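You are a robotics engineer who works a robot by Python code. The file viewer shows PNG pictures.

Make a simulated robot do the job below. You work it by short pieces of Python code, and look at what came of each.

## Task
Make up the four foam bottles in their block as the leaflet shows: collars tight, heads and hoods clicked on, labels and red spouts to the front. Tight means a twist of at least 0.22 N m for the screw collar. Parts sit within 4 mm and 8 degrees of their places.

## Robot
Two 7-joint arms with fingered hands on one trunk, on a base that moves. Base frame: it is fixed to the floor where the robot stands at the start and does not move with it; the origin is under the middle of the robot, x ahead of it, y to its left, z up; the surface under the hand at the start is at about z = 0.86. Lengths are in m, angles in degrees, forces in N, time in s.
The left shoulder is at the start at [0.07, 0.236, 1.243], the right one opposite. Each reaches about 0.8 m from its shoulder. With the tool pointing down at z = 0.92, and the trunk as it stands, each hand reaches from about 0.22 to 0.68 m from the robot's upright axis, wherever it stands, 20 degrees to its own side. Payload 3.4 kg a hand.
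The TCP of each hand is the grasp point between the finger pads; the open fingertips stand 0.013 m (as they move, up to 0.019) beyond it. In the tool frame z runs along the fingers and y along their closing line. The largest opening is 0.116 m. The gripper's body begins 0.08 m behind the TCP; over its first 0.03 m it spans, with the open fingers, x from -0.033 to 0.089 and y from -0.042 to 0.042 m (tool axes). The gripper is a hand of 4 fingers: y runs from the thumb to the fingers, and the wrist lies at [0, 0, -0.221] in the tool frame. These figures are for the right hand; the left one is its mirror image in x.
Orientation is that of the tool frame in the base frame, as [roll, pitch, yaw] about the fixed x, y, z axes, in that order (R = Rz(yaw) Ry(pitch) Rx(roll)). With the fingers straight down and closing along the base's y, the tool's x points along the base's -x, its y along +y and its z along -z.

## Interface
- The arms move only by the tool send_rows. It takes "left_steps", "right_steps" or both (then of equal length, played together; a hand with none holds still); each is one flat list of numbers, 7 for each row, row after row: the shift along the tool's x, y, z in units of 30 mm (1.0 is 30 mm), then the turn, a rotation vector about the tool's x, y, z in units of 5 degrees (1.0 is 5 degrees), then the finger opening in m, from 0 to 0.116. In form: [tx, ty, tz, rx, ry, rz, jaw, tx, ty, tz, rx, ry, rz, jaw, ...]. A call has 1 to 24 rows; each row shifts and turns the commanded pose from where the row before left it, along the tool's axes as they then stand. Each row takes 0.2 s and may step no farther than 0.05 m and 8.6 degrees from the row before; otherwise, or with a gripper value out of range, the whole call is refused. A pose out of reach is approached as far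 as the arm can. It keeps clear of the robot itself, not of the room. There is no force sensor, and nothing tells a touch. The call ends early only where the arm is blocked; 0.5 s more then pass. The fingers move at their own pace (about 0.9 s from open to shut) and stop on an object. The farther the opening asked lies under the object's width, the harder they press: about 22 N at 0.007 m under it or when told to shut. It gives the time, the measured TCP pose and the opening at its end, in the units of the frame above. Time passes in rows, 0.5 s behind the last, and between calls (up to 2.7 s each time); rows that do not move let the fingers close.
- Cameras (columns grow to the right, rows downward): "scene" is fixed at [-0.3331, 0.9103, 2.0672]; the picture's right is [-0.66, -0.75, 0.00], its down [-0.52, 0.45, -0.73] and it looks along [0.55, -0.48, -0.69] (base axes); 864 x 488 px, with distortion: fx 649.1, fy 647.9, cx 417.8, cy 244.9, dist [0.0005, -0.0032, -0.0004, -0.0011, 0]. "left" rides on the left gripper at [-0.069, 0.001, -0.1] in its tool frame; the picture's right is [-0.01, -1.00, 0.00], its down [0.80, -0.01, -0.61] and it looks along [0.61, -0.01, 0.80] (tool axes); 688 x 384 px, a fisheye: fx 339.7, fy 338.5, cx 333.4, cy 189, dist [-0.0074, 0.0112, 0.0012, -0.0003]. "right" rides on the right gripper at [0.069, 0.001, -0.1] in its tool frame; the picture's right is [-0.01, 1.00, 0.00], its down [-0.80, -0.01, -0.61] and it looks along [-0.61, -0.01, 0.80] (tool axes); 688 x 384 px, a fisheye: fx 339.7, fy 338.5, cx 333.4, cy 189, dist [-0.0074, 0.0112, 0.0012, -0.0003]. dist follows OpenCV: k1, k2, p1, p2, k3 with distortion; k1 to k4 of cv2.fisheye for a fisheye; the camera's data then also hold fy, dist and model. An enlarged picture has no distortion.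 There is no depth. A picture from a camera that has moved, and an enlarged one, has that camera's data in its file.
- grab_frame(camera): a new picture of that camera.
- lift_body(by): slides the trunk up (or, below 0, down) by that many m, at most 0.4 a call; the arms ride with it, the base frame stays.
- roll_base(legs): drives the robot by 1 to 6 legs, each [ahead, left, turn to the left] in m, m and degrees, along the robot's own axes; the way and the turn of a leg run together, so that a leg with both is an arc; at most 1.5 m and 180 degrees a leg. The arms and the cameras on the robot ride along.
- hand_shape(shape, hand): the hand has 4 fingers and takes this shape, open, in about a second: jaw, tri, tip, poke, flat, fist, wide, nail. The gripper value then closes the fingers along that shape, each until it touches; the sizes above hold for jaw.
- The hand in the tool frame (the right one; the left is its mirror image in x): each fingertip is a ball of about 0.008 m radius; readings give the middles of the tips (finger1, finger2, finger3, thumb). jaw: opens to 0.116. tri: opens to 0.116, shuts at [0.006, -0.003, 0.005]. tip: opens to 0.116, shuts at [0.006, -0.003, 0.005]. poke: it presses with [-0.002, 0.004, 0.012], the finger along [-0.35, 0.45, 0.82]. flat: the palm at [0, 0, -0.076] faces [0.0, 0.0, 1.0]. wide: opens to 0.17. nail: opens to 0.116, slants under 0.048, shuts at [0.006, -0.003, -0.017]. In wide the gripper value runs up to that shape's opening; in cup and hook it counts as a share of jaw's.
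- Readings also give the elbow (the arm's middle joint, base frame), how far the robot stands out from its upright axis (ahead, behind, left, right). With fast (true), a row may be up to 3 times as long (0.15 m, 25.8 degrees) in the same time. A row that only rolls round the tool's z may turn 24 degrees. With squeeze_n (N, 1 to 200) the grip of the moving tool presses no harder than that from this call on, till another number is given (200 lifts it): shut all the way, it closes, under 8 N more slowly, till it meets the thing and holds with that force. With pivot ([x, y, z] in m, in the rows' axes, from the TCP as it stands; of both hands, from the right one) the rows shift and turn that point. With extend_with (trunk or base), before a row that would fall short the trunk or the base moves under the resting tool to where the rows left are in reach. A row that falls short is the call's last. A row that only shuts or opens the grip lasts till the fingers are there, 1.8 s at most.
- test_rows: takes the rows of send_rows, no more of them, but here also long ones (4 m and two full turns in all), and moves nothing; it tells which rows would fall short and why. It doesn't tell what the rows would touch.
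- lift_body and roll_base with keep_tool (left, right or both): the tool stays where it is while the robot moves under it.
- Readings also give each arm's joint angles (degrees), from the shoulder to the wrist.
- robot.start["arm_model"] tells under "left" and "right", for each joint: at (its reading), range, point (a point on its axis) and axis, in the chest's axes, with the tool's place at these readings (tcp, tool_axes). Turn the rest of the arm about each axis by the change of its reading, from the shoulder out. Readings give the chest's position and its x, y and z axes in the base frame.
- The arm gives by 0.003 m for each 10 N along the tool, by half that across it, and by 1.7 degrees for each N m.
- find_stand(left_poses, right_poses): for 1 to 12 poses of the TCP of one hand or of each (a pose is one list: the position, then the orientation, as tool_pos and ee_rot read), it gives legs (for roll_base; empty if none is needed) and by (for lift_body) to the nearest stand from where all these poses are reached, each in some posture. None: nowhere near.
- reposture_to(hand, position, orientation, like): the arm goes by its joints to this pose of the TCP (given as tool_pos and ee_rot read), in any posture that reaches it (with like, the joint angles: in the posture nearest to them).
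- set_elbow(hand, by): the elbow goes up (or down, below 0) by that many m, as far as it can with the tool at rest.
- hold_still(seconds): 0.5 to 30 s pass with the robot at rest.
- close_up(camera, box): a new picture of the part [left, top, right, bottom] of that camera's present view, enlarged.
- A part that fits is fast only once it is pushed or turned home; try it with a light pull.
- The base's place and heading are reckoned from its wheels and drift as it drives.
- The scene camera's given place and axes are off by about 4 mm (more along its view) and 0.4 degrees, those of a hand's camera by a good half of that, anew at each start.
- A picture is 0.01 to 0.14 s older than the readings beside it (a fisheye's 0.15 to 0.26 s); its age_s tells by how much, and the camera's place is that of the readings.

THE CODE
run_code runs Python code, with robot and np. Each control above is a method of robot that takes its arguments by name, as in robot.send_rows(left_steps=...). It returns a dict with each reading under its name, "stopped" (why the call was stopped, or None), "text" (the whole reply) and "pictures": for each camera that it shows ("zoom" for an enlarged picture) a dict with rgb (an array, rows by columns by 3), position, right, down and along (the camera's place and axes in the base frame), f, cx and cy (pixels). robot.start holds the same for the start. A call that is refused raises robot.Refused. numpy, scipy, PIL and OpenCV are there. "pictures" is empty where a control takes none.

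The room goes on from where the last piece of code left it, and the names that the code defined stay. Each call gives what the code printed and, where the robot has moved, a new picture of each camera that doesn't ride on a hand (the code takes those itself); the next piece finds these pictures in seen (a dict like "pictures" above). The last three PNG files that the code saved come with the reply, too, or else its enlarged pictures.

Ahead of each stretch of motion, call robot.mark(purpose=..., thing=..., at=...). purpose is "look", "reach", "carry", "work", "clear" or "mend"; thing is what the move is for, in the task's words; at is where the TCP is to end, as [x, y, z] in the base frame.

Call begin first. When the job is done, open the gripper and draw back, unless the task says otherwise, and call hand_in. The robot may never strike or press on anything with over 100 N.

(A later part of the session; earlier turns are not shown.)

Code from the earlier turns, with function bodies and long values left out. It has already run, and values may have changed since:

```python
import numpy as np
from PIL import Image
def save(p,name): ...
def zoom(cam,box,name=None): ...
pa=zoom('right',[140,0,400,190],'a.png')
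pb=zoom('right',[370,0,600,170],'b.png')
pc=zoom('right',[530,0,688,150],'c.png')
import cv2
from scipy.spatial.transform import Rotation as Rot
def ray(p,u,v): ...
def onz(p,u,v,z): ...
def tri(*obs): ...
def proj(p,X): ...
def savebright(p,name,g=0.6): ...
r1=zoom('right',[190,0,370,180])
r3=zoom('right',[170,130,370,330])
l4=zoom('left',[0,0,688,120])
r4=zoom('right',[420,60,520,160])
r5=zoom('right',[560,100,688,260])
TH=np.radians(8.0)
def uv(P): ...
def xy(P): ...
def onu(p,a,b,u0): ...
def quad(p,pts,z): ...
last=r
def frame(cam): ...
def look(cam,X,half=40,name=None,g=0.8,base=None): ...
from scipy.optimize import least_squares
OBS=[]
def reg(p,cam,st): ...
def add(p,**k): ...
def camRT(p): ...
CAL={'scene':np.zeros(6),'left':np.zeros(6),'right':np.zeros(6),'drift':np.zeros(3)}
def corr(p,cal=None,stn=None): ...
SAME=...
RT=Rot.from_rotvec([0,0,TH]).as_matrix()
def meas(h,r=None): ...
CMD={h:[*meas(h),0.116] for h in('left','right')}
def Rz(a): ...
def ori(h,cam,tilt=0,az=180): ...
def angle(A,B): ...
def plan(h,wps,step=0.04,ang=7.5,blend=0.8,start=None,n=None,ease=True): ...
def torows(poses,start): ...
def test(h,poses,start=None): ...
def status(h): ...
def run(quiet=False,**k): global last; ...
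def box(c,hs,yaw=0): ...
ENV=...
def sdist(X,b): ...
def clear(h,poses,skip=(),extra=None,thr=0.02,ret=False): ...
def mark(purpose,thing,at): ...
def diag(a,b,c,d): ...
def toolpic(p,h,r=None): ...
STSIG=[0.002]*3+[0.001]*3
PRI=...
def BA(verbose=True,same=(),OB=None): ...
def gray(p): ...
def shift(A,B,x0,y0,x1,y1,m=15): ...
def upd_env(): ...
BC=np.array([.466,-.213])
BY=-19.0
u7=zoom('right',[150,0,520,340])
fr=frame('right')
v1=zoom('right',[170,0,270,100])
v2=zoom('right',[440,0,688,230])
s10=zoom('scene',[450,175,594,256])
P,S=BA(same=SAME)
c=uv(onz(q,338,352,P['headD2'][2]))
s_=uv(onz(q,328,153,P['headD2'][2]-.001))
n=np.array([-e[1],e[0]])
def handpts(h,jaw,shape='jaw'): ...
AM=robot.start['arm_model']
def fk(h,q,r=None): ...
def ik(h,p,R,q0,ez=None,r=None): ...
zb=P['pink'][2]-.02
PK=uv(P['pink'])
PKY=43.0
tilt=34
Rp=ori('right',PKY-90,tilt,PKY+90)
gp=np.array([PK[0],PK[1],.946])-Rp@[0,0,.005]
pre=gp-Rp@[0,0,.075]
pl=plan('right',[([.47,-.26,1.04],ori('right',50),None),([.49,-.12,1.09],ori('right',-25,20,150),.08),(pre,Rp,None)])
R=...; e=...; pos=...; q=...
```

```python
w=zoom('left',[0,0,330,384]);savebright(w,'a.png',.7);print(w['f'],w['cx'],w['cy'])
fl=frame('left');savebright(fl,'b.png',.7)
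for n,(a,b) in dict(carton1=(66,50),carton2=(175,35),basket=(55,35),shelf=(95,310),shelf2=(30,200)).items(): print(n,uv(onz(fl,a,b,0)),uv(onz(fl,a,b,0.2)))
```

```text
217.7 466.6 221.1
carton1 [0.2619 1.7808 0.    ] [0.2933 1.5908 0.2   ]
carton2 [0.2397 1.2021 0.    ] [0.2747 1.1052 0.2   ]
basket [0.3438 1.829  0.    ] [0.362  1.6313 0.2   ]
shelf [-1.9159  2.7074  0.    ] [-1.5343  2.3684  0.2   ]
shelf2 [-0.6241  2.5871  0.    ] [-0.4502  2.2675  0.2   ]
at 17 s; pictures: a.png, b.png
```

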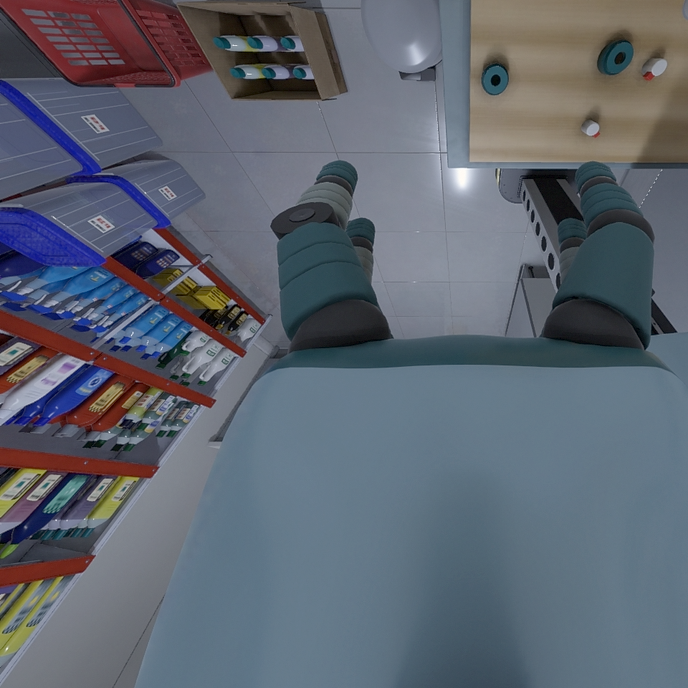

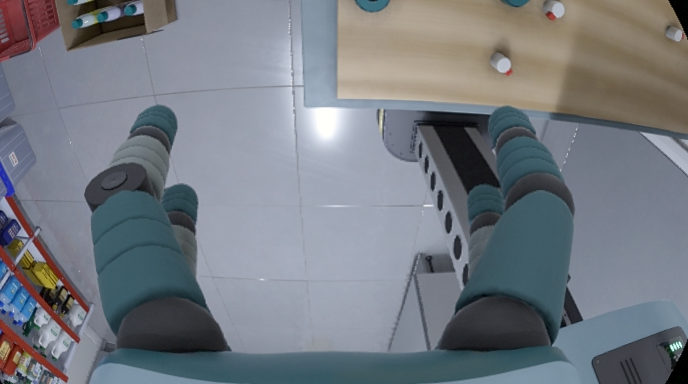

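```python
pl=plan('right',[([.445,-.27,1.0],ori('right',70),None),([.44,-.255,1.065],ori('right',15,8,150),.08)])
print(len(pl));clear('right',pl,thr=.03)
clear('right',[(pl[-1][0]+[0,d,0],pl[-1][1],.08) for d in np.linspace(0,.22,12)],thr=.04)
mark('reach','pink bottle',gp)
run(right=pl)
def roll(dv,du=0):
    global last
    before=last;hd=np.radians(before['robot x, y, heading'][2])-TH
    last=robot.roll_base(legs=[[float(du*np.cos(hd)+dv*np.sin(hd)),float(-du*np.sin(hd)+dv*np.cos(hd)),0.0]])
    a,b=before['robot x, y, heading'],last['robot x, y, heading'];D=Rz(b[2]-a[2]);A=uv([a[0],a[1],0]);B=uv([b[0],b[1],0])
    for h in CMD: CMD[h]=[D@(CMD[h][0]-A)+B,D@CMD[h][1],CMD[h][2]]
    print('base',B,b[2],last['stopped']);status('right')
roll(.22)
```

```text
14
clear: {'side': (0.0132, 0, [0.0, 0.0, -0.221])}
clear: {}
right t 20.6 pos [ 0.4375 -0.2534  1.0664] err mm [-2.5  1.6  1.4] rot err [-0.35  0.06 -0.11] open 0.079 
  q [83.3, 93.8, -76.4, 110.6, 86.6, -91.0, 92.2] elbow [ 0.113 -0.299  1.25 ] chest z 1.2455 stopped None
base [0.0277 0.4225 0.    ] 8.7 None
right t 22.8 pos [ 0.4382 -0.0402  1.0686] err mm [-1.9 -0.   3.6] rot err [-0.21  0.3  -0.49] open 0.0791 
  q [83.3, 93.7, -76.3, 110.4, 86.9, -91.1, 92.0] elbow [ 0.114 -0.086  1.25 ] chest z 1.2464 stopped None
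at 23 s; pictures: scene
```

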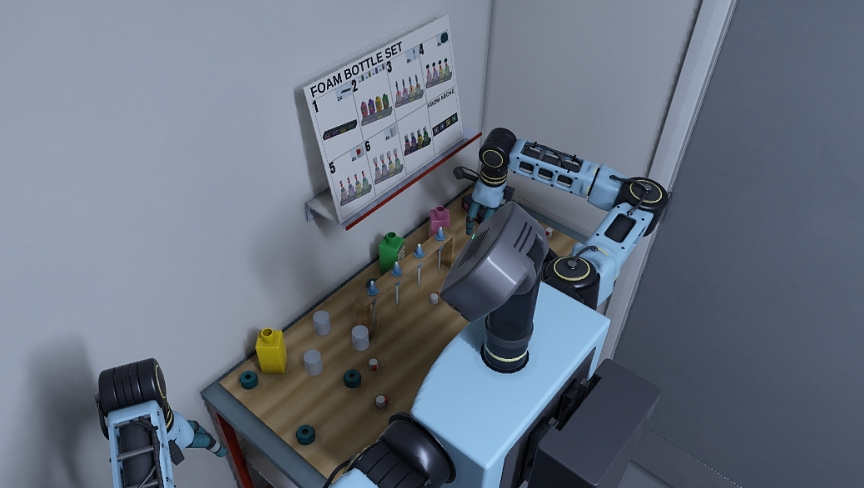

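```python
fr=frame('right');savebright(fr,'a.png',.7)
w1=zoom('right',[330,0,640,200]);savebright(w1,'b.png',.6)
w2=zoom('right',[60,0,330,160]);savebright(w2,'c.png',.7)
```

```text
at 23 s; pictures: a.png, b.png, c.png
```

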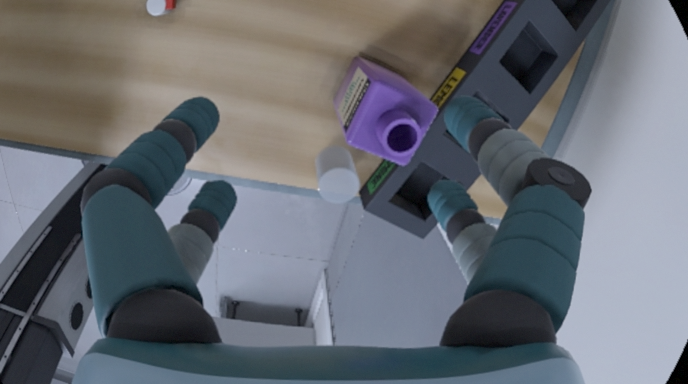

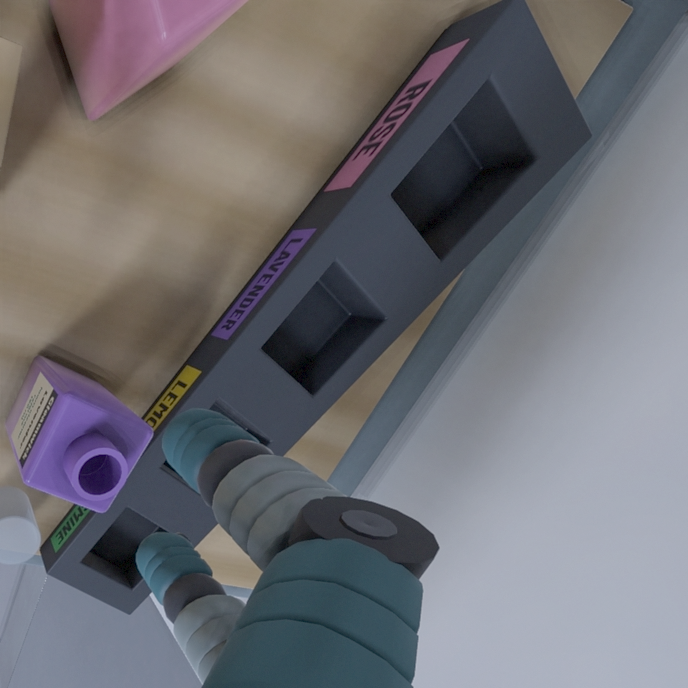

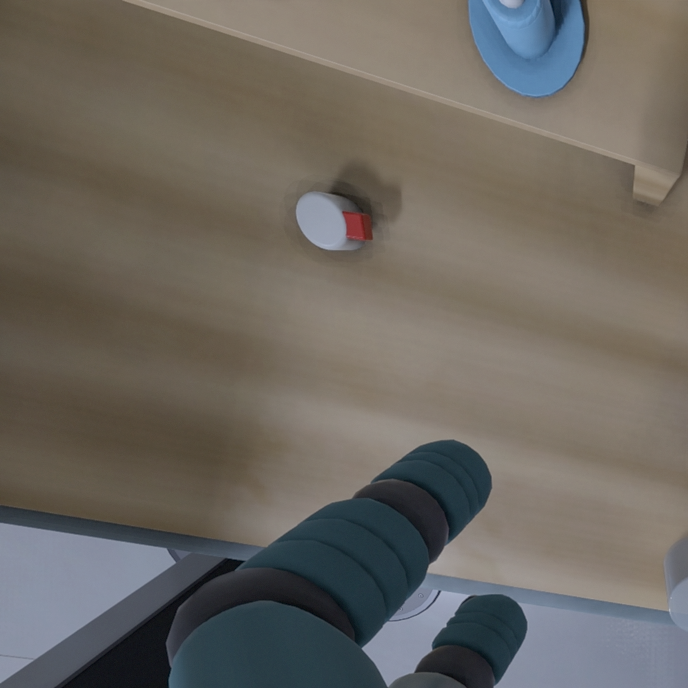

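```python
STAND=2
CAL['D']={0:CAL['drift'].copy(),1:np.zeros(3),2:np.zeros(3)}
for n_,p_,a_,b_ in OBS: p_['stand']=0 if p_['st'] in('R0','L0') else 1
for p_ in (l4,r3,r4,r5,pa,pb,pc): p_['stand']=0
def reg(p,cam,st=None):
    p['cam']=cam;p['st']='S' if cam=='scene' else (st or cam[0].upper()+str(last['t']));p['stand']=STAND;return p
def Dm(d): return Rot.from_rotvec([0,0,d[2]]).as_matrix(),np.array([d[0],d[1],0])
def corr(p,cal=None,stn=None):
    cal=cal or CAL
    R,t=camRT(p);c=cal[p['cam']]
    t=t+R@c[3:];R=R@Rot.from_rotvec(c[:3]).as_matrix()
    if p['cam']!='scene':
        D,d=Dm(cal['D'][p.get('stand',1)]);t=D@t+d;R=D@R
    if stn is not None: t=t+stn[3:];R=Rot.from_rotvec(stn[:3]).as_matrix()@R
    q=dict(p);q.update(position=t,right=R[:,0],down=R[:,1],along=R[:,2]);return q
def meas(h,r=None):
    r=r or last;D,d=Dm(CAL['D'][STAND])
    return uv(D@np.array(r[h+'_tool_pos'])+d),RT.T@D@Rot.from_euler('xyz',r[h+'_ee_rot'],degrees=True).as_matrix()
def BA(verbose=True,same=None,OB=None):
    OB=OB or OBS;same=SAME
    names=sorted({o[0] for o in OB if len({q[1]['st'] for q in OB if q[0]==o[0]})>1})
    ob=[o for o in OB if o[0] in names];sts=sorted({o[1]['st'] for o in ob if o[1]['st']!='S'});ds=[k for k in CAL['D'] if k!=1]
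    X0=np.array([tri(*[(corr(p),a,b) for n,p,a,b in ob if n==k])[0] for k in names])
    pics={id(o[1]):o[1] for o in ob};byp={i:[o for o in ob if id(o[1])==i] for i in pics}
    idx={i:[names.index(o[0]) for o in L] for i,L in byp.items()};px={i:np.array([o[2:] for o in L]) for i,L in byp.items()}
    n0=18+3*len(ds);m0=meas('right')
    def unpack(x):
        cal={'scene':x[:6],'left':x[6:12],'right':x[12:18],'D':{1:np.zeros(3),**{k:x[18+3*i:21+3*i].copy() for i,k in enumerate(ds)}}}
        S={s:x[n0+6*i:n0+6+6*i] for i,s in enumerate(sts)};return cal,S,x[n0+6*len(sts):].reshape(-1,3)
    def f(x):
        cal,S,X=unpack(x);r=[]
        for i,p in pics.items():
            e=(proj(corr(p,cal,S.get(p['st'])),X[idx[i]])-px[i]).ravel()/p.get('sig',1.)
            r.append(np.sign(e)*np.sqrt(2*2.25*(np.sqrt(1+e*e/2.25)-1)))
        r.append(cal['scene']/([0.005]*3+[0.003,0.003,0.006]))
        for c in('left','right'): r.append(cal[c]/([0.003]*3+[0.002]*3))
        for k in ds: r.append(cal['D'][k]/[0.01,0.01,0.02])
        for s in sts: r.append(S[s]/STSIG)
        for grp in same:
            z=np.array([X[names.index(n),2] for n in grp if n in names]);r.append((z-z.mean())/0.0003)
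        for g in PRI: r.append(g(cal))
        return np.concatenate(r)
    x0=np.concatenate([CAL['scene'],CAL['left'],CAL['right'],*[CAL['D'][k] for k in ds],np.zeros(6*len(sts)),X0.ravel()])
    s=least_squares(f,x0,x_scale=0.001,max_nfev=12)
    cal,S,X=unpack(s.x);CAL.update({k:v.copy() for k,v in cal.items()})
    m1=meas('right');D=m1[1]@m0[1].T;CMD['right']=[D@(CMD['right'][0]-m0[0])+m1[0],D@CMD['right'][1],CMD['right'][2]]
    P=dict(zip(names,X));sd=np.sqrt(np.diag(np.linalg.inv(s.jac.T@s.jac)))
    if verbose:
        print('cost',2*s.cost,'dof',len(s.fun)-len(x0));print(CAL);print('sd right',sd[12:18])
        print({k:(S[k]*1000).round(1).tolist() for k in S})
        for n,p,a,b in ob:
            e=proj(corr(p,cal,S.get(p['st'])),P[n])[0]-[a,b]
            if np.abs(e).max()>2.5*p.get('sig',1.): print('  bad',n,p['st'],e)
    return P,S
reg(w1,'right');reg(w2,'right')
add(w1,purple=(99,472),roseC2=diag((390,195),(493,73),(538,156),(442,261)),lavC2=diag((261,349),(335,260),(387,319),(311,396)),blkFR2=(593,134),woodR=(633,7));add(w2,headC=(324,221));SAME[0]+=['blkFR2']
P,S=BA()
for k in ['lemC2','lavC2','roseC2','woodR','purple','pink','green','headC']: print(k,uv(P[k]))
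status('right')
```

```text
cost 176.60218047742805 dof 189
{'scene': array([ 0.0037, -0.0008, -0.0038,  0.0033, -0.0034,  0.0116]), 'left': array([-0.0007, -0.0037,  0.0019,  0.0019,  0.0006, -0.001 ]), 'right': array([-0.0042, -0.0002, -0.0036,  0.0008,  0.0011,  0.0014]), 'drift': array([-0.002, -0.004, -0.002]), 'D': {1: array([0., 0., 0.]), 0: array([-0.0019, -0.004 , -0.0019]), 2: array([-0.0006, -0.0003, -0.0004])}}
sd right [0.0016 0.0014 0.0016 0.0003 0.0008 0.0012]
{'L0': [1.3, 0.0, -0.8, 0.2, -0.2, 0.3], 'L1': [-0.5, 0.2, -0.8, -0.2, -0.3, 0.0], 'R0': [1.4, -1.4, 1.3, -0.2, 0.2, -0.1], 'R1': [-4.1, 0.6, 3.1, 1.0, 2.6, -0.3], 'R2': [2.9, -0.7, -2.3, -0.0, -0.9, -0.9], 'R22.8': [1.8, 0.4, 0.0, -0.0, -0.0, 0.4], 'R4': [-0.4, -0.1, -0.7, -0.7, -0.9, 0.5], 'R5': [0.3, -1.2, 0.2, -0.2, 0.1, 0.1]}
  bad headD R0 [-3.7074  2.0725]
lemC2 [ 0.4262 -0.2013  0.9053]
lavC2 [ 0.5061 -0.2287  0.9053]
roseC2 [ 0.5871 -0.2562  0.9055]
woodR [ 0.679  -0.3266  0.8676]
purple [ 0.4254 -0.0958  0.9885]
pink [ 0.5983 -0.0736  0.9884]
green [0.6238 0.0835 0.9884]
headC [0.4702 0.1006 0.8892]
right t 22.8 pos [ 0.4375 -0.0406  1.0686] err mm [-1.9 -0.   3.6] rot err [-0.21  0.3  -0.49] open 0.0791 
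  q [83.3, 93.7, -76.3, 110.4, 86.9, -91.1, 92.0] elbow [ 0.114 -0.086  1.25 ] chest z 1.2464 stopped None
at 23 s; pictures: none, as the robot has not moved
```

```python
def sync(h='right',k=0.7):
    p,R=meas(h);c=CMD[h];c[0]=c[0]+k*(p-c[0]);c[1]=Rot.from_rotvec(k*Rot.from_matrix(R@c[1].T).as_rotvec()).as_matrix()@c[1]
sync();upd_env();P['headD']=P['headD2'];upd_env();del ENV['headD2']
PK=uv(P['pink']);PKY=43.0;tilt=34
Rp=ori('right',PKY-90,tilt,PKY+90);gp=np.array([PK[0],PK[1],.947])-Rp@[0,0,.005]
pre=gp-Rp@[0,0,.06]
pl=plan('right',[([.49,-.075,1.035],ori('right',-42,28,140),None),([.535,-.075,1.012],Rp,None),(pre,Rp,None)])
print(len(pl),pre);print(test('right',pl+[(gp,Rp,.08)]));clear('right',pl,thr=.03)
```

```text
12 [ 0.5735 -0.047   1.0009]
every row is in reach
right fingertips at the last pose, as now bent (base frame): [[0.585, -0.038, 0.957], [0.56, -0.017, 0.936], [0.62, 0.057, 0.937], [0.645, 0.037, 0.957]]
clear: {'shelf': (0.0159, 10, [0.073, 0.0, -0.103]), 'rack': (0.0063, 9, [-0.019, -0.048, 0.005]), 'legR': (0.0146, 9, [-0.019, -0.048, 0.005]), 'purpleN': (0.0241, 8, [-0.019, 0.048, 0.005]), 'pink': (0.0257, 10, [-0.019, -0.048, 0.005]), 'pinkN': (0.0199, 10, [0.019, -0.048, 0.005]), 'pump1': (0.0124, 9, [-0.019, -0.055, -0.031])}
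at 23 s; pictures: scene
```

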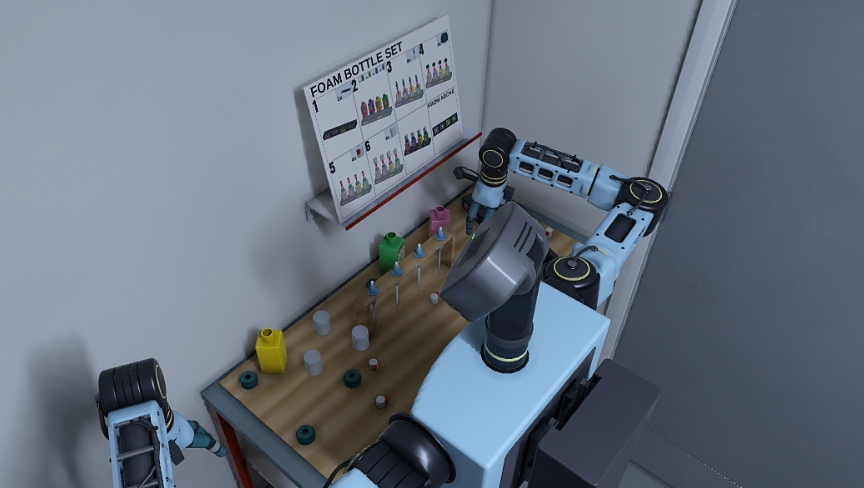

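```python
from scipy.sparse import lil_matrix
def optimise(h,poses,skip=(),extra=None,margin=.022,start=None,wc=6.,fix=0,margins={},nfev=25):
    st=start or CMD[h];N=len(poses);free=list(range(fix,N-1))
    keys=[k for k,v in clear(h,poses,skip,extra,ret=True).items() if v[0]<0.09]
    Cc=np.array([ENV[k][0] for k in keys]);Hs=np.array([ENV[k][1] for k in keys]);Rb=np.array([ENV[k][2] for k in keys]);mg=np.array([margins.get(k,margin) for k in keys])
    HP=[np.vstack([handpts(h,j)]+([extra] if extra is not None else [])) for _,_,j in poses]
    def build(x):
        o=list(poses)
        for a,i in enumerate(free): o[i]=(poses[i][0]+x[6*a:6*a+3],Rot.from_rotvec(x[6*a+3:6*a+6]/.15).as_matrix()@poses[i][1],poses[i][2])
        return o
    def f(x):
        o=build(x);r=[]
        for i in free:
            p,R,_=o[i];X=p+HP[i][:,:3]@R.T
            q=np.abs(np.einsum('knj,kji->kni',X[None]-Cc[:,None],Rb))-Hs[:,None]
            d=np.linalg.norm(np.maximum(q,0),axis=2)+np.minimum(q.max(2),0)-HP[i][:,3]
            r.append(wc*np.sum(np.maximum(mg[:,None]-d,0)**4,axis=1)**.25)
        D=np.vstack([np.zeros((1,6)),x.reshape(-1,6),np.zeros((1,6))])
        return np.concatenate(r+[(4*(D[:-2]-2*D[1:-1]+D[2:])+0*D[1:-1]).ravel(),0.5*x])
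    n=len(free);K=len(keys);Sp=lil_matrix((n*K+12*n,6*n))
    for a in range(n):
        Sp[a*K:(a+1)*K,6*a:6*a+6]=1
        for c in range(6):
            for b in (a-1,a,a+1):
                if 0<=b<n: Sp[n*K+6*a+c,6*b+c]=1
            Sp[n*K+6*n+6*a+c,6*a+c]=1
    s=least_squares(f,np.zeros(6*n),jac_sparsity=Sp,x_scale=.01,max_nfev=nfev,diff_step=None)
    o=build(s.x);a=[st]+o
    print('max step',max(np.linalg.norm(a[i+1][0]-a[i][0]) for i in range(N)).round(3),max(angle(a[i][1],a[i+1][1]) for i in range(N)).round(1),'rows',N)
    return o
pl=plan('right',[([.49,-.075,1.035],ori('right',-42,28,140),None),([.535,-.075,1.012],Rp,None),(pre,Rp,None)],ang=6.5)
pl2=optimise('right',pl);clear('right',pl2,thr=.03);print(test('right',pl2+[(gp,Rp,.08)]))
```

```text
max step 0.032 7.1 rows 13
clear: {'shelf': (0.0189, 11, [0.073, 0.0, -0.103]), 'rack': (0.0191, 10, [-0.019, -0.048, 0.005]), 'legR': (0.0247, 10, [-0.019, -0.048, 0.005]), 'purpleN': (0.029, 8, [-0.019, 0.048, 0.005]), 'pink': (0.0216, 11, [-0.019, -0.048, 0.005]), 'pinkN': (0.0218, 11, [0.019, -0.048, 0.005]), 'pump1': (0.0219, 7, [-0.019, -0.048, 0.005])}
every row is in reach
right fingertips at the last pose, as now bent (base frame): [[0.585, -0.037, 0.957], [0.56, -0.016, 0.936], [0.62, 0.057, 0.936], [0.645, 0.037, 0.957]]
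at 23 s; pictures: scene
```

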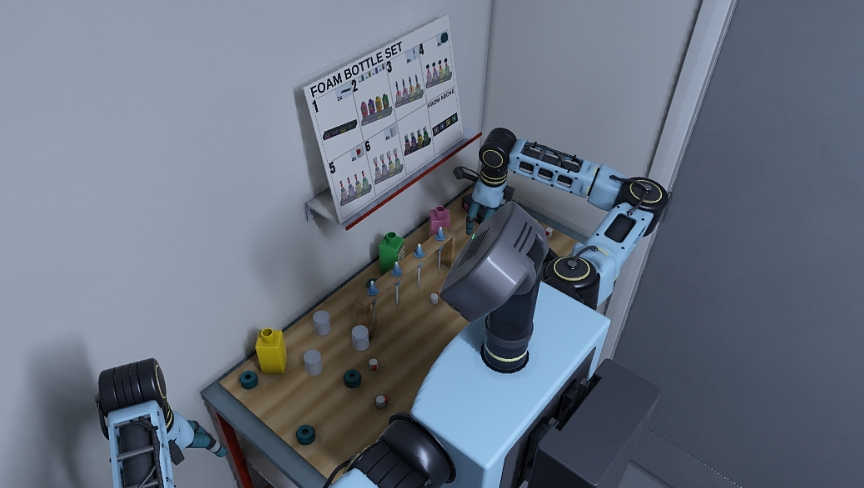

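```python
mark('reach','pink bottle',gp)
run(right=pl2)
fr=reg(frame('right'),'right');savebright(fr,'a.png',.7)
w3=reg(look('right',P['pink']-[0,0,.02],100,'b.png'),'right')
```

```text
right t 26.0 pos [ 0.5727 -0.0489  1.0008] err mm [-0.8 -1.9 -0.1] rot err [ 0.02  0.13 -0.38] open 0.0791 
  q [78.1, 73.5, -86.2, 99.4, 51.7, -75.3, 170.5] elbow [ 0.206 -0.068  1.226] chest z 1.2445 stopped None
at 26 s; pictures: scene, a.png, b.png
```

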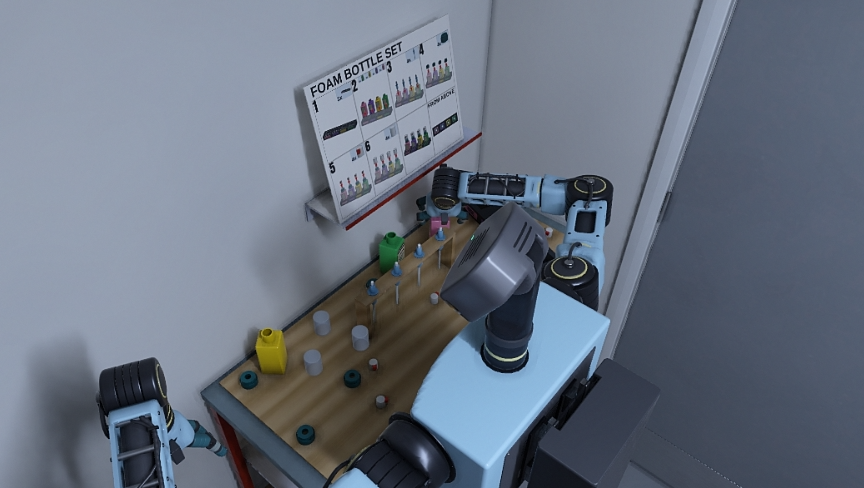

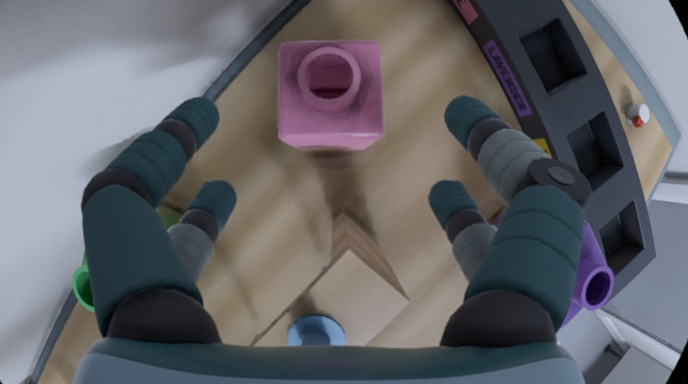

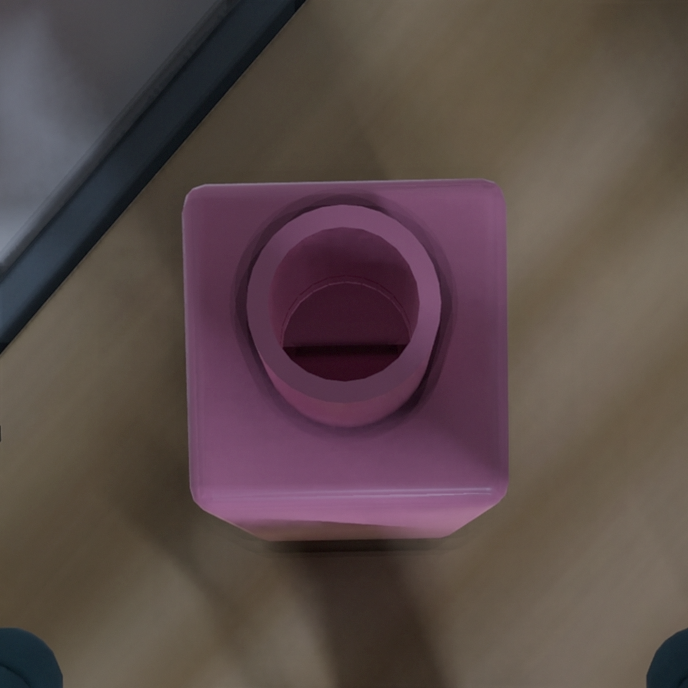

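```python
from scipy.ndimage import map_coordinates,gaussian_filter
def edgefit(p,model,x0,wins=(14,6,3),prior=None,name=None,q=None,gam=.6,minG=1.0,sm=1.2):
    """model(x)->(pts,pts_next) in table frame"""
    q=q or corr(p);im=255*(np.asarray(p['rgb'],float)/255)**gam;im=np.stack([gaussian_filter(im[...,c],sm) for c in range(3)],-1);x=np.array(x0,float);H,W=im.shape[:2]
    for w in wins:
        A,B=model(x);a=proj(q,xy(A));b=proj(q,xy(B));t=b-a;t/=np.linalg.norm(t,axis=1)[:,None];n=np.stack([-t[:,1],t[:,0]],1)
        s=np.arange(-w-1,w+1.01,.5);G=0
        val=0
        for k in(-2,0,2):
            X=a[:,None]+s[None,:,None]*n[:,None]+k*t[:,None]
            val=val+np.stack([map_coordinates(im[...,c],[X[...,1],X[...,0]],order=1,mode='nearest') for c in range(3)],-1)/3
        G=np.linalg.norm(val[:,2:]-val[:,:-2],axis=2);ss=s[1:-1];i=G[:,1:-1].argmax(1)+1;ar=np.arange(len(a))
        g0,g1,g2=G[ar,i-1],G[ar,i],G[ar,i+1];d=ss[i]+np.clip(.25*(g0-g2)/np.minimum(g0-2*g1+g2,-1e-6),-.5,.5)
        ok=(g1>minG)&(a[:,0]>3)&(a[:,0]<W-4)&(a[:,1]>3)&(a[:,1]<H-4);e=a+d[:,None]*n
        def f(x):
            r=np.sum((proj(q,xy(model(x)[0]))-e)*n,1)[ok]
            return np.concatenate([r,prior(x)]) if prior else r
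        sol=least_squares(f,x,loss='cauchy',f_scale=max(1.,w/5),x_scale=.001);x=sol.x
    res=np.abs(sol.fun[:ok.sum()])
    if name:
        o=(255*(np.asarray(p['rgb'],float)/255)**gam).astype('uint8').copy()
        for u_,v_ in proj(q,xy(model(x)[0])): cv2.circle(o,(int(round(u_)),int(round(v_))),1,(0,255,0),-1)
        Image.fromarray(o).save(name)
    return x,(round(float(np.median(res)),2),round(float((res<1.5).sum()/len(a)),2))
def circ(c,r,R=np.eye(3),a0=0,a1=360,n=60):
    a=np.radians(np.linspace(a0,a1,n,endpoint=False));f=lambda a:np.array(c)+r*(np.stack([np.cos(a),np.sin(a),0*a],1)@R.T)
    return f(a),f(a+.01)
def square(c,hx,hy,R,sides=(0,1,2,3),n=14,fr_=.8):
    A=[];B=[]
    for k in sides:
        t=np.linspace(-fr_,fr_,n);o=np.ones(n)
        L,T={0:(np.stack([hx*o,hy*t,0*t],1),[0,1,0]),1:(np.stack([hx*t,hy*o,0*t],1),[-1,0,0]),2:(np.stack([-hx*o,hy*t,0*t],1),[0,-1,0]),3:(np.stack([hx*t,-hy*o,0*t],1),[1,0,0])}[k]
        A.append(np.array(c)+L@R.T);B.append(A[-1]+1e-4*(R@T))
    return np.vstack(A),np.vstack(B)
def cat(*m): return np.vstack([a for a,b in m]),np.vstack([b for a,b in m])
ZM=.988
c0=uv(onz(corr(w3),344,303,ZM))
x,ql=edgefit(w3,lambda x:cat(circ([x[0],x[1],ZM],x[2]),circ([x[0],x[1],ZM],x[3])),[c0[0],c0[1],.0102,.0133],name='a.png');print(c0,x,ql)
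cm=x[:2]
x,ql=edgefit(w3,lambda x:square([*cm,x[0]],x[1],x[1],Rz(x[2]*1000),sides=(0,2,3)),[.966,.025,.043],name='b.png');print(x,x[2]*1000,ql)
w4=reg(zoom('right',[480,0,688,200]),'right');savebright(w4,'c.png',.6)
```

```text
[ 0.5983 -0.0754  0.988 ] [ 0.5983 -0.0753  0.0099  0.0127] (0.13, 0.94)
[0.9651 0.0247 0.0436] 43.61744880702799 (0.12, 1.0)
at 26 s; pictures: a.png, b.png, c.png
```

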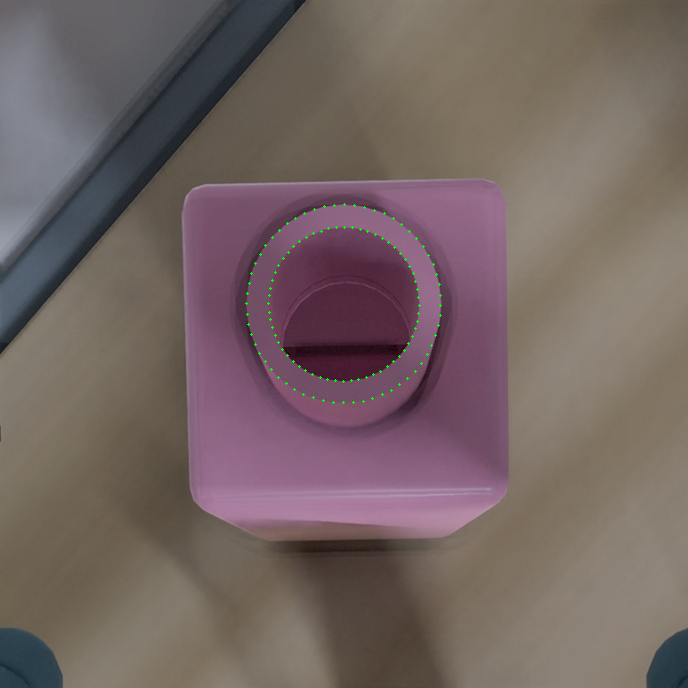

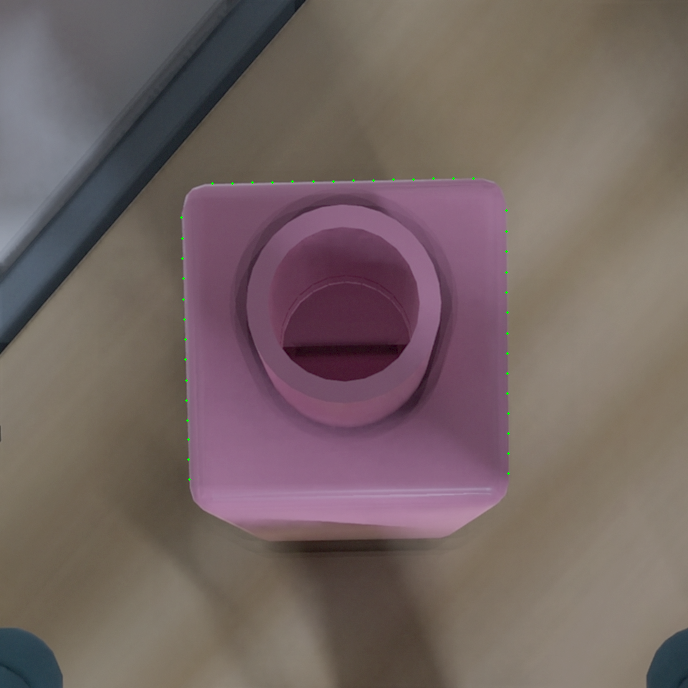

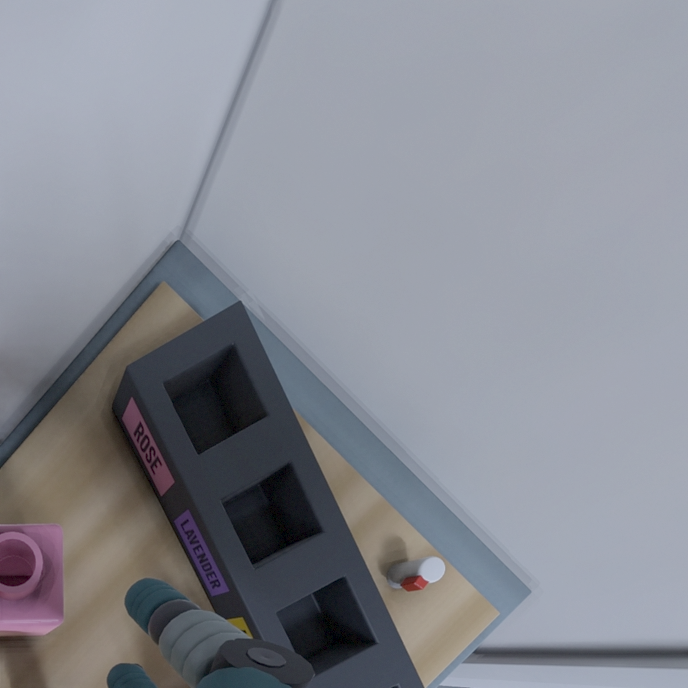

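```python
add(w3,pink=tuple(proj(corr(w3),xy([*cm,ZM]))[0]))
add(w4,roseC2=diag((163,381),(235,343),(269,416),(197,456)),lavC2=diag((221,499),(290,462),(324,531),(254,569)),blkFR2=(241,300),blkFL2=(126,367),woodR=(163,281),tabR=(178,240),headD2=(432,569))
P,S=BA();sync()
for k in ['lemC2','lavC2','roseC2','woodR','purple','pink','green']: print(k,uv(P[k]))
ZM=P['pink'][2];cm=uv(onz(corr(w3),*OBS[[i for i,o in enumerate(OBS) if o[1] is w3][0]][2:],ZM))[:2];print(cm)
PKY=43.6;Rp=ori('right',PKY-90,tilt,PKY+90);gp=np.array([*cm,.947])-Rp@[0,0,.005]
pl=plan('right',[(gp,Rp,.074,.025)]);clear('right',pl,thr=.025)
```

```text
cost 188.88440923274123 dof 205
{'scene': array([ 0.0034, -0.0001, -0.0041,  0.0021, -0.004 ,  0.0118]), 'left': array([-0.0008, -0.0038,  0.002 ,  0.0019,  0.0004, -0.0012]), 'right': array([-0.0034, -0.0009, -0.0036,  0.0009,  0.0015,  0.0016]), 'drift': array([-0.002, -0.004, -0.002]), 'D': {1: array([0., 0., 0.]), 0: array([-0.0019, -0.0039, -0.0019]), 2: array([-0.0003,  0.0013, -0.0019])}}
sd right [0.0013 0.0013 0.0015 0.0003 0.0007 0.0012]
{'L0': [1.3, 0.2, -0.9, 0.3, -0.3, 0.2], 'L1': [-0.6, 0.1, -0.8, -0.1, -0.2, 0.1], 'R0': [1.7, -1.4, 1.4, -0.3, 0.2, -0.0], 'R1': [-3.7, 0.5, 3.2, 1.1, 2.6, -0.4], 'R2': [3.2, -0.7, -2.1, -0.2, -1.0, -0.9], 'R22.8': [1.2, 0.7, 1.0, 0.1, -0.6, 0.4], 'R26.0': [1.4, -2.0, -1.2, -0.2, 0.6, -0.2], 'R4': [-0.4, -0.1, -0.7, -0.8, -1.0, 0.5], 'R5': [0.3, -1.0, 1.1, -0.1, 0.1, 0.1]}
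  bad headD R0 [-3.7276  2.1178]
lemC2 [ 0.4265 -0.2015  0.9053]
lavC2 [ 0.5065 -0.229   0.9052]
roseC2 [ 0.5873 -0.2565  0.9056]
woodR [ 0.6788 -0.3264  0.8678]
purple [ 0.4257 -0.0958  0.9885]
pink [ 0.5985 -0.0735  0.9884]
green [0.6241 0.0835 0.9884]
[ 0.5984 -0.0743]
clear: {'shelf': (0.0155, 2, [0.0, 0.0, -0.221]), 'rack': (0.0128, 3, [-0.019, 0.0, -0.09]), 'legR': (0.0216, 3, [-0.019, 0.0, -0.09]), 'pink': (0.0101, 3, [-0.019, -0.045, 0.005]), 'pinkN': (0.0235, 2, [0.019, -0.046, 0.005]), 'pump1': (0.0138, 1, [-0.019, 0.0, -0.09])}
at 26 s; pictures: none, as the robot has not moved
```

```python
run(right=pl)
run(right=[(gp,Rp,0.0)],squeeze_n=15);print(last['right_fingertips'])
fr=reg(frame('right'),'right');savebright(fr,'a.png',.7)
w5=reg(look('right',xy([*cm,.975]),130,'b.png'),'right')
```

```text
right t 27.3 pos [ 0.597  -0.072   0.9494] err mm [ 0.6  0.2 -1.7] rot err [0.07 0.07 0.39] open 0.0736 
  q [72.9, 69.0, -87.5, 87.9, 50.0, -65.2, 167.7] elbow [ 0.224 -0.055  1.21 ] chest z 1.2446 stopped None
right t 29.1 pos [ 0.5969 -0.0722  0.9493] err mm [ 0.5  0.  -1.8] rot err [0.07 0.07 0.39] open 0.0448 
  q [72.8, 69.0, -87.5, 87.9, 50.0, -65.2, 167.7] elbow [ 0.223 -0.056  1.21 ] chest z 1.2445 stopped None
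[[0.0198, 0.0305, 0.0041], [-0.0184, 0.0305, 0.0036], [-0.018, -0.0301, 0.0044], [0.0185, -0.0293, 0.0041]]
at 29 s; pictures: scene, a.png, b.png
```

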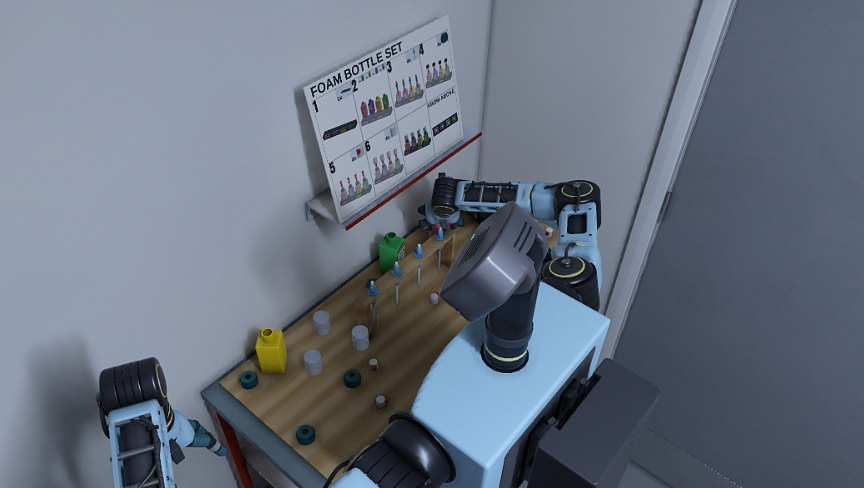

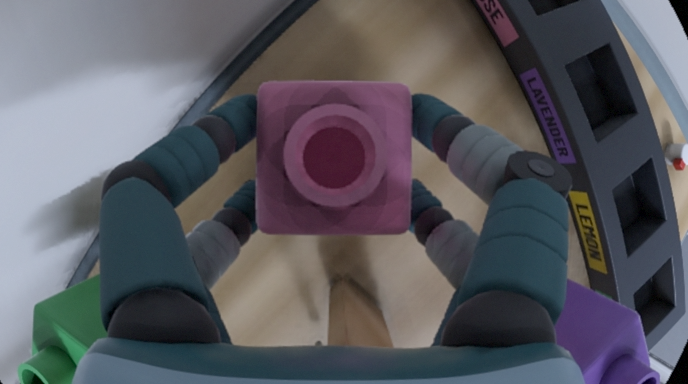

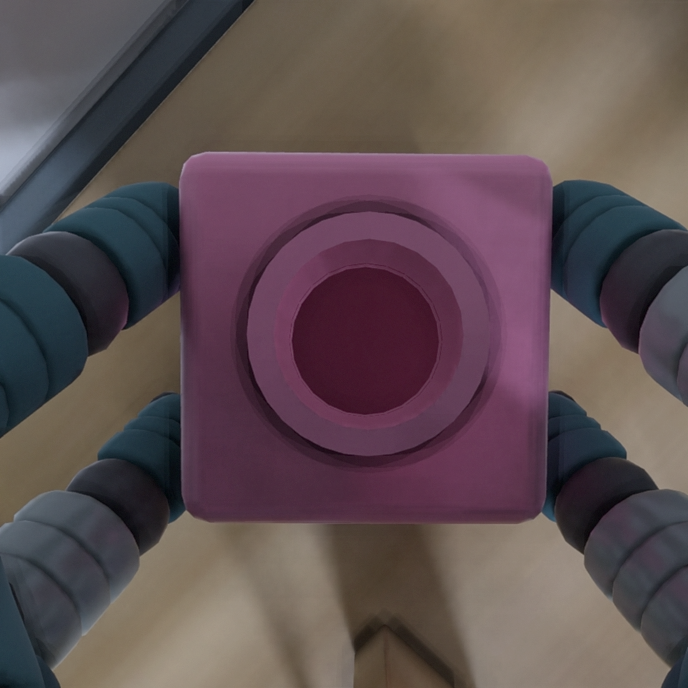

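```python
for z_ in (.984,.988):
    o=[]
    for p_ in (w3,w5):
        x,ql=edgefit(p_,lambda x:cat(circ([x[0],x[1],z_],x[2]),circ([x[0],x[1],z_],x[3])),[*cm,.0099,.0127],wins=(16,8,3));o+=[x,ql]
    print(z_,*o)
ZM=.988
xm,_=edgefit(w5,lambda x:cat(circ([x[0],x[1],ZM],x[2]),circ([x[0],x[1],ZM],x[3])),[*cm,.0099,.0127],wins=(16,8,3))
x,ql=edgefit(w5,lambda x:square([x[0],x[1],.965],x[2],x[3],Rz(x[4]*1000)),[*xm[:2],.0245,.0245,.0436]);print('shoulder',x,ql)
x2,ql=edgefit(w5,lambda x:circ([x[0],x[1],x[2]],xm[2]),[*xm[:2],.967],wins=(8,3));print('neck foot',x2,ql,'mouth',xm)
print(uv(corr(w5)['position']),meas('right')[0])
```

```text
0.984 [ 0.5992 -0.0751  0.0101  0.0131] (0.14, 0.94) [ 0.5984 -0.0746  0.0106  0.0116] (1.91, 0.26)
0.988 [ 0.5984 -0.0743  0.0098  0.0127] (0.14, 0.94) [ 0.5983 -0.0747  0.0101  0.0121] (1.68, 0.3)
shoulder [ 0.5967 -0.0762  0.0248  0.0248  0.043 ] (0.32, 0.91)
neck foot [ 0.5978 -0.0752  0.9699] (1.64, 0.32) mouth [ 0.5983 -0.0747  0.0101  0.0121]
[ 0.594  -0.0741  1.0714] [ 0.5969 -0.0722  0.9493]
at 29 s; pictures: none, as the robot has not moved
```

```python
def fitring(p,px,z,rpx,wins=(5,3),**k):
    q=corr(p);c=uv(onz(q,*px,z));r=np.linalg.norm(uv(onz(q,px[0]+rpx,px[1],z))-c)
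    return edgefit(p,lambda x:circ([x[0],x[1],z],x[2],**k),[c[0],c[1],r],wins=wins)
for z_ in (.984,.986,.988):
    print(z_,fitring(w3,(344,303),z_,97),fitring(w5,(368,333),z_,121.5),fitring(w5,(369,333),z_,94))
for z_ in (.961,.963,.965): print(z_,fitring(w5,(366,341),z_,74))
print('nadir',proj(corr(w5),corr(w5)['position']-[0,0,1]))
```

```text
0.984 (array([ 0.5992, -0.0751,  0.0131]), (0.11, 0.93)) (array([ 0.5964, -0.0766,  0.0134]), (0.14, 1.0)) (array([ 0.5964, -0.0766,  0.0104]), (0.17, 1.0))
0.986 (array([ 0.5988, -0.0747,  0.0129]), (0.11, 0.93)) (array([ 0.5963, -0.0765,  0.0131]), (0.14, 1.0)) (array([ 0.5963, -0.0765,  0.0102]), (0.17, 1.0))
0.988 (array([ 0.5984, -0.0743,  0.0127]), (0.11, 0.93)) (array([ 0.5963, -0.0765,  0.0128]), (0.14, 1.0)) (array([ 0.5963, -0.0765,  0.0099]), (0.17, 1.0))
0.961 (array([ 0.5967, -0.0763,  0.0102]), (0.14, 1.0))
0.963 (array([ 0.5966, -0.0763,  0.01  ]), (0.14, 1.0))
0.965 (array([ 0.5966, -0.0762,  0.0098]), (0.14, 1.0))
nadir [[367.8028 365.9069]]
at 29 s; pictures: none, as the robot has not moved
```

```python
Rm=np.array([[-0.0078,-0.7948,-0.6068],[1.,-0.0066,-0.0042],[-0.0007,-0.6068,0.7948]]);U_,_,V_=np.linalg.svd(Rm);Rm=U_@V_;tm=np.array([.0692,.0006,-.1003])
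def bind(p,T=None):
    T=T or CMD['right'];q=dict(p);R=RT@T[1]@Rm
    q.update(position=xy(T[0]+T[1]@tm),right=R[:,0],down=R[:,1],along=R[:,2],cam='right',stand=1,st='B%s'%last['t']);return q
def shot(X,half=100,name=None,g=.7):
    """zoomed right-camera picture about table-frame point X, tied to the commanded pose"""
    b=corr(bind(FR));return bind(look('right',xy(X),half,name,g,base=b))
FR=frame('right')
def carrybox(c,hs,Rw,T=None,r=.008):
    T=T or CMD['right'];L=[]
    for a in np.linspace(-1,1,3):
        for b in np.linspace(-1,1,3):
            for d in np.linspace(-1,1,max(2,int(hs[2]/.012)+1)): L.append([*(T[1].T@(np.array(c)+Rw@(np.array([a,b,d])*(np.array(hs)-r*.7))-T[0])),r])
    return np.array(L)
BC=(uv(P['lemC2'])+uv(P['lavC2']))[:2]/2;BY=-18.9;ZB=.9045;PITCH=.0852
eb=lambda:np.array([np.cos(np.radians(BY)),np.sin(np.radians(BY))])
pocket=lambda i:BC+(1.5-i)*PITCH*eb()   # 0 rose,1 lavender,2 lemon,3 jasmine
ENV['block']=box([*BC,.884],[.1755,.04,.0205],BY)
T=CMD['right'];bc=(T[0]+T[1]@[0,0,.005])[:2]
ex=carrybox([*bc,.9165],[.025,.025,.0525],Rz(PKY));del ENV['pink'],ENV['pinkN']
R2=Rz(BY+90-PKY)@T[1];pp=np.array([*pocket(0),T[0][2]+.05])-(T[1]@[0,0,.005]*[1,1,0])@Rz(BY+90-PKY).T
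pl=plan('right',[(T[0]+[-.004,0,.014],None,None,.012),([.585,-.135,.995],Rz(18)@T[1],None,.025),([.58,-.2,1.01],R2,None,.025),(pp,R2,None,.025)],ang=6)
pl=optimise('right',pl,extra=ex,margins={'table':.003,'block':.008},fix=1);clear('right',pl,extra=ex,thr=.025);print(test('right',pl),pp)
```

```text
max step 0.023 5.6 rows 11
clear: {'shelf': (0.0148, 0, [0.0, 0.0, -0.221]), 'table': (0.0029, 0, [-0.027, 0.019, 0.08]), 'rack': (0.0177, 0, [-0.019, 0.0, -0.09]), 'legR': (0.0243, 0, [-0.019, 0.035, -0.071]), 'block': (0.0071, 10, [-0.027, 0.019, 0.08]), 'pump1': (0.0158, 0, [-0.019, 0.0, -0.11])}
every row is in reach
right fingertips at the last pose, as now bent (base frame): [[0.628, -0.205, 1.008], [0.597, -0.199, 0.986], [0.608, -0.14, 0.986], [0.639, -0.146, 1.008]] [ 0.5848 -0.2558  1.0011]
at 29 s; pictures: scene
```

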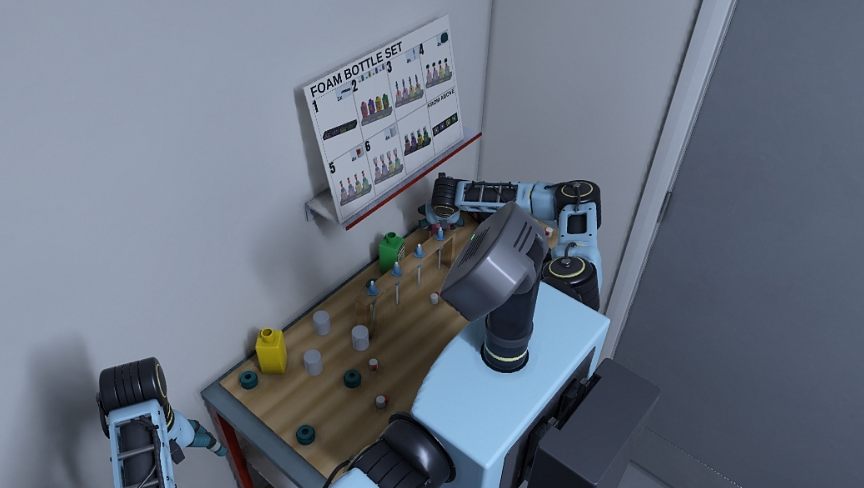

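```python
mark('carry','pink bottle',pp-[0,0,.04])
run(right=pl)
FR=frame('right');savebright(FR,'a.png',.6)
T=CMD['right'];bc=T[0]+T[1]@[0,0,.005]
w6=shot(bc+[0,0,.03],130,'b.png');w7=shot([*pocket(1),ZB],110,'c.png',.5)
```

```text
right t 31.8 pos [ 0.5845 -0.2565  1.0004] err mm [-0.3 -0.7 -0.7] rot err [ 0.44 -0.26  0.33] open 0.0448 
  q [72.4, 73.8, -77.4, 49.2, 94.3, -49.6, 81.8] elbow [ 0.203 -0.065  1.219] chest z 1.2455 stopped None
at 32 s; pictures: scene, a.png, b.png, c.png
```

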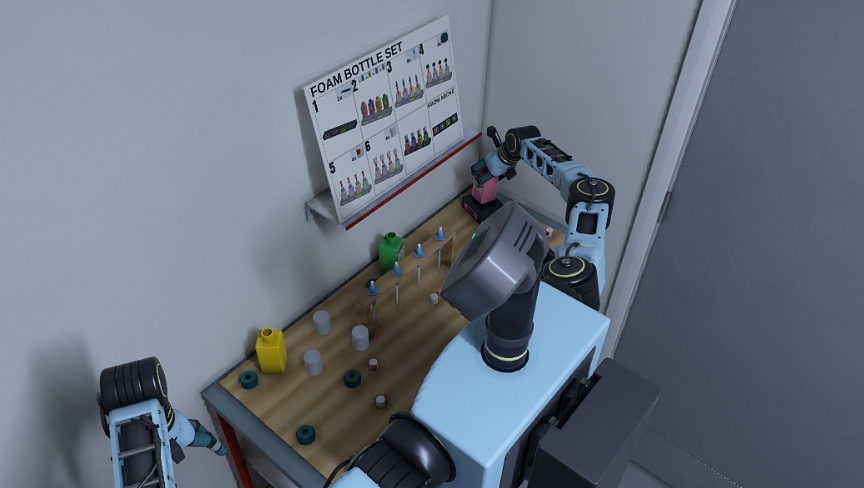

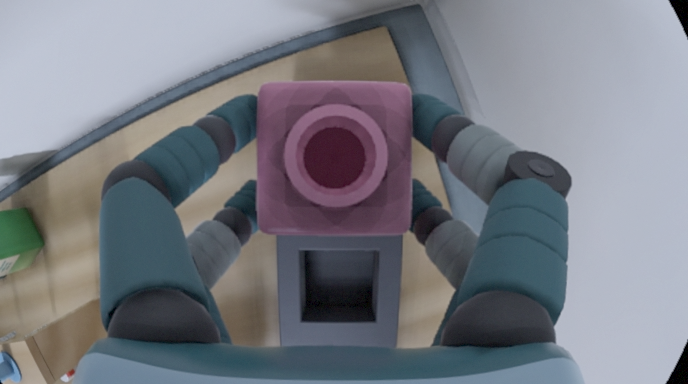

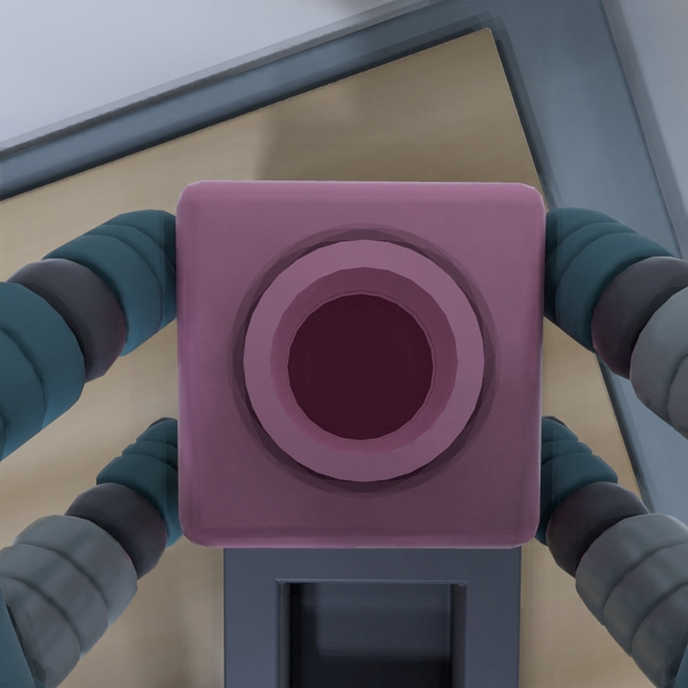

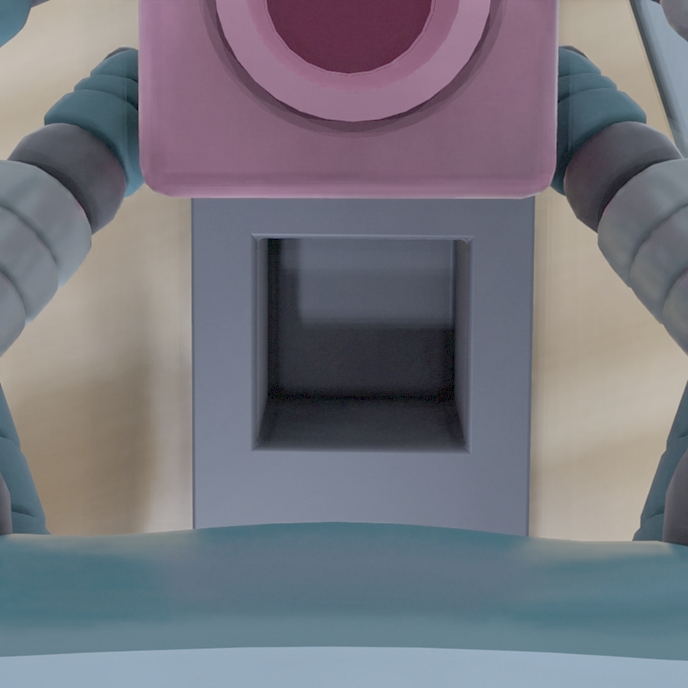

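```python
RO=.0128;RI=.00995
def ring3(p,px,rpx,r,wins=(5,3),R=np.eye(3),**k):
    q=corr(p);o,d=ray(q,*px);dep=r*q['f']/rpx;c=uv(o+d*dep/(d@q['along']))
    return edgefit(p,lambda x:circ(x,r,R,**k),c,wins=wins)
def bottle_axis(p,mouth,rm,foot,rf):
    a,qa=ring3(p,mouth,rm,RO);b,qb=ring3(p,foot,rf,RI);d=(a-b)/np.linalg.norm(a-b)
    print('mouth',a,qa,'foot',b,qb,'axis',d);return a,b,d
a,b,d=bottle_axis(w6,(364,360),120.5,(360,366),73)
x,ql=edgefit(w6,lambda x:square([x[0],x[1],b[2]+.0015],x[2],x[3],Rz(x[4]*1000)),[*b[:2],.0245,.0245,.071]);print('shoulder',x,ql)
quad(corr(w7),[(251,234),(472,236),(470,452),(252,450)],ZB)
E=np.array([uv(onz(corr(w7),*k,ZB)) for k in [(192,200),(193,525),(534,200),(528,530)]]);print(E,np.linalg.norm(E[0]-E[2]),[np.degrees(np.arctan2(*(E[i]-E[i+1])[1::-1])) for i in (0,2)])
print('map: lav',pocket(1),'rose',pocket(0),'cam',uv(corr(w6)['position']))
```

```text
mouth [ 0.5868 -0.2583  1.0379] (0.11, 1.0) foot [ 0.5871 -0.258   1.0134] (0.16, 1.0) axis [-0.0106 -0.0137  0.9998]
shoulder [ 0.5871 -0.2579  0.0248  0.0248  0.0706] (0.27, 0.88)
[[0.5418, -0.217], [0.5238, -0.2677], [0.4726, -0.25], [0.4906, -0.1992]] centre [ 0.5072 -0.2335]
   len 0.0538 ang -109.5
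   len 0.0541 ang 160.9
   len 0.0539 ang 70.5
[[ 0.5544 -0.2062  0.9045]
 [ 0.4773 -0.1789  0.9045]
 [ 0.5273 -0.2848  0.9045]
 [ 0.4491 -0.2573  0.9045]] 0.08312556985392071 [np.float64(-19.517554967364354), np.float64(-19.37549958445346)]
map: lav [ 0.5068 -0.2291] rose [ 0.5874 -0.2567] cam [ 0.584  -0.257   1.1215]
at 32 s; pictures: none, as the robot has not moved
```

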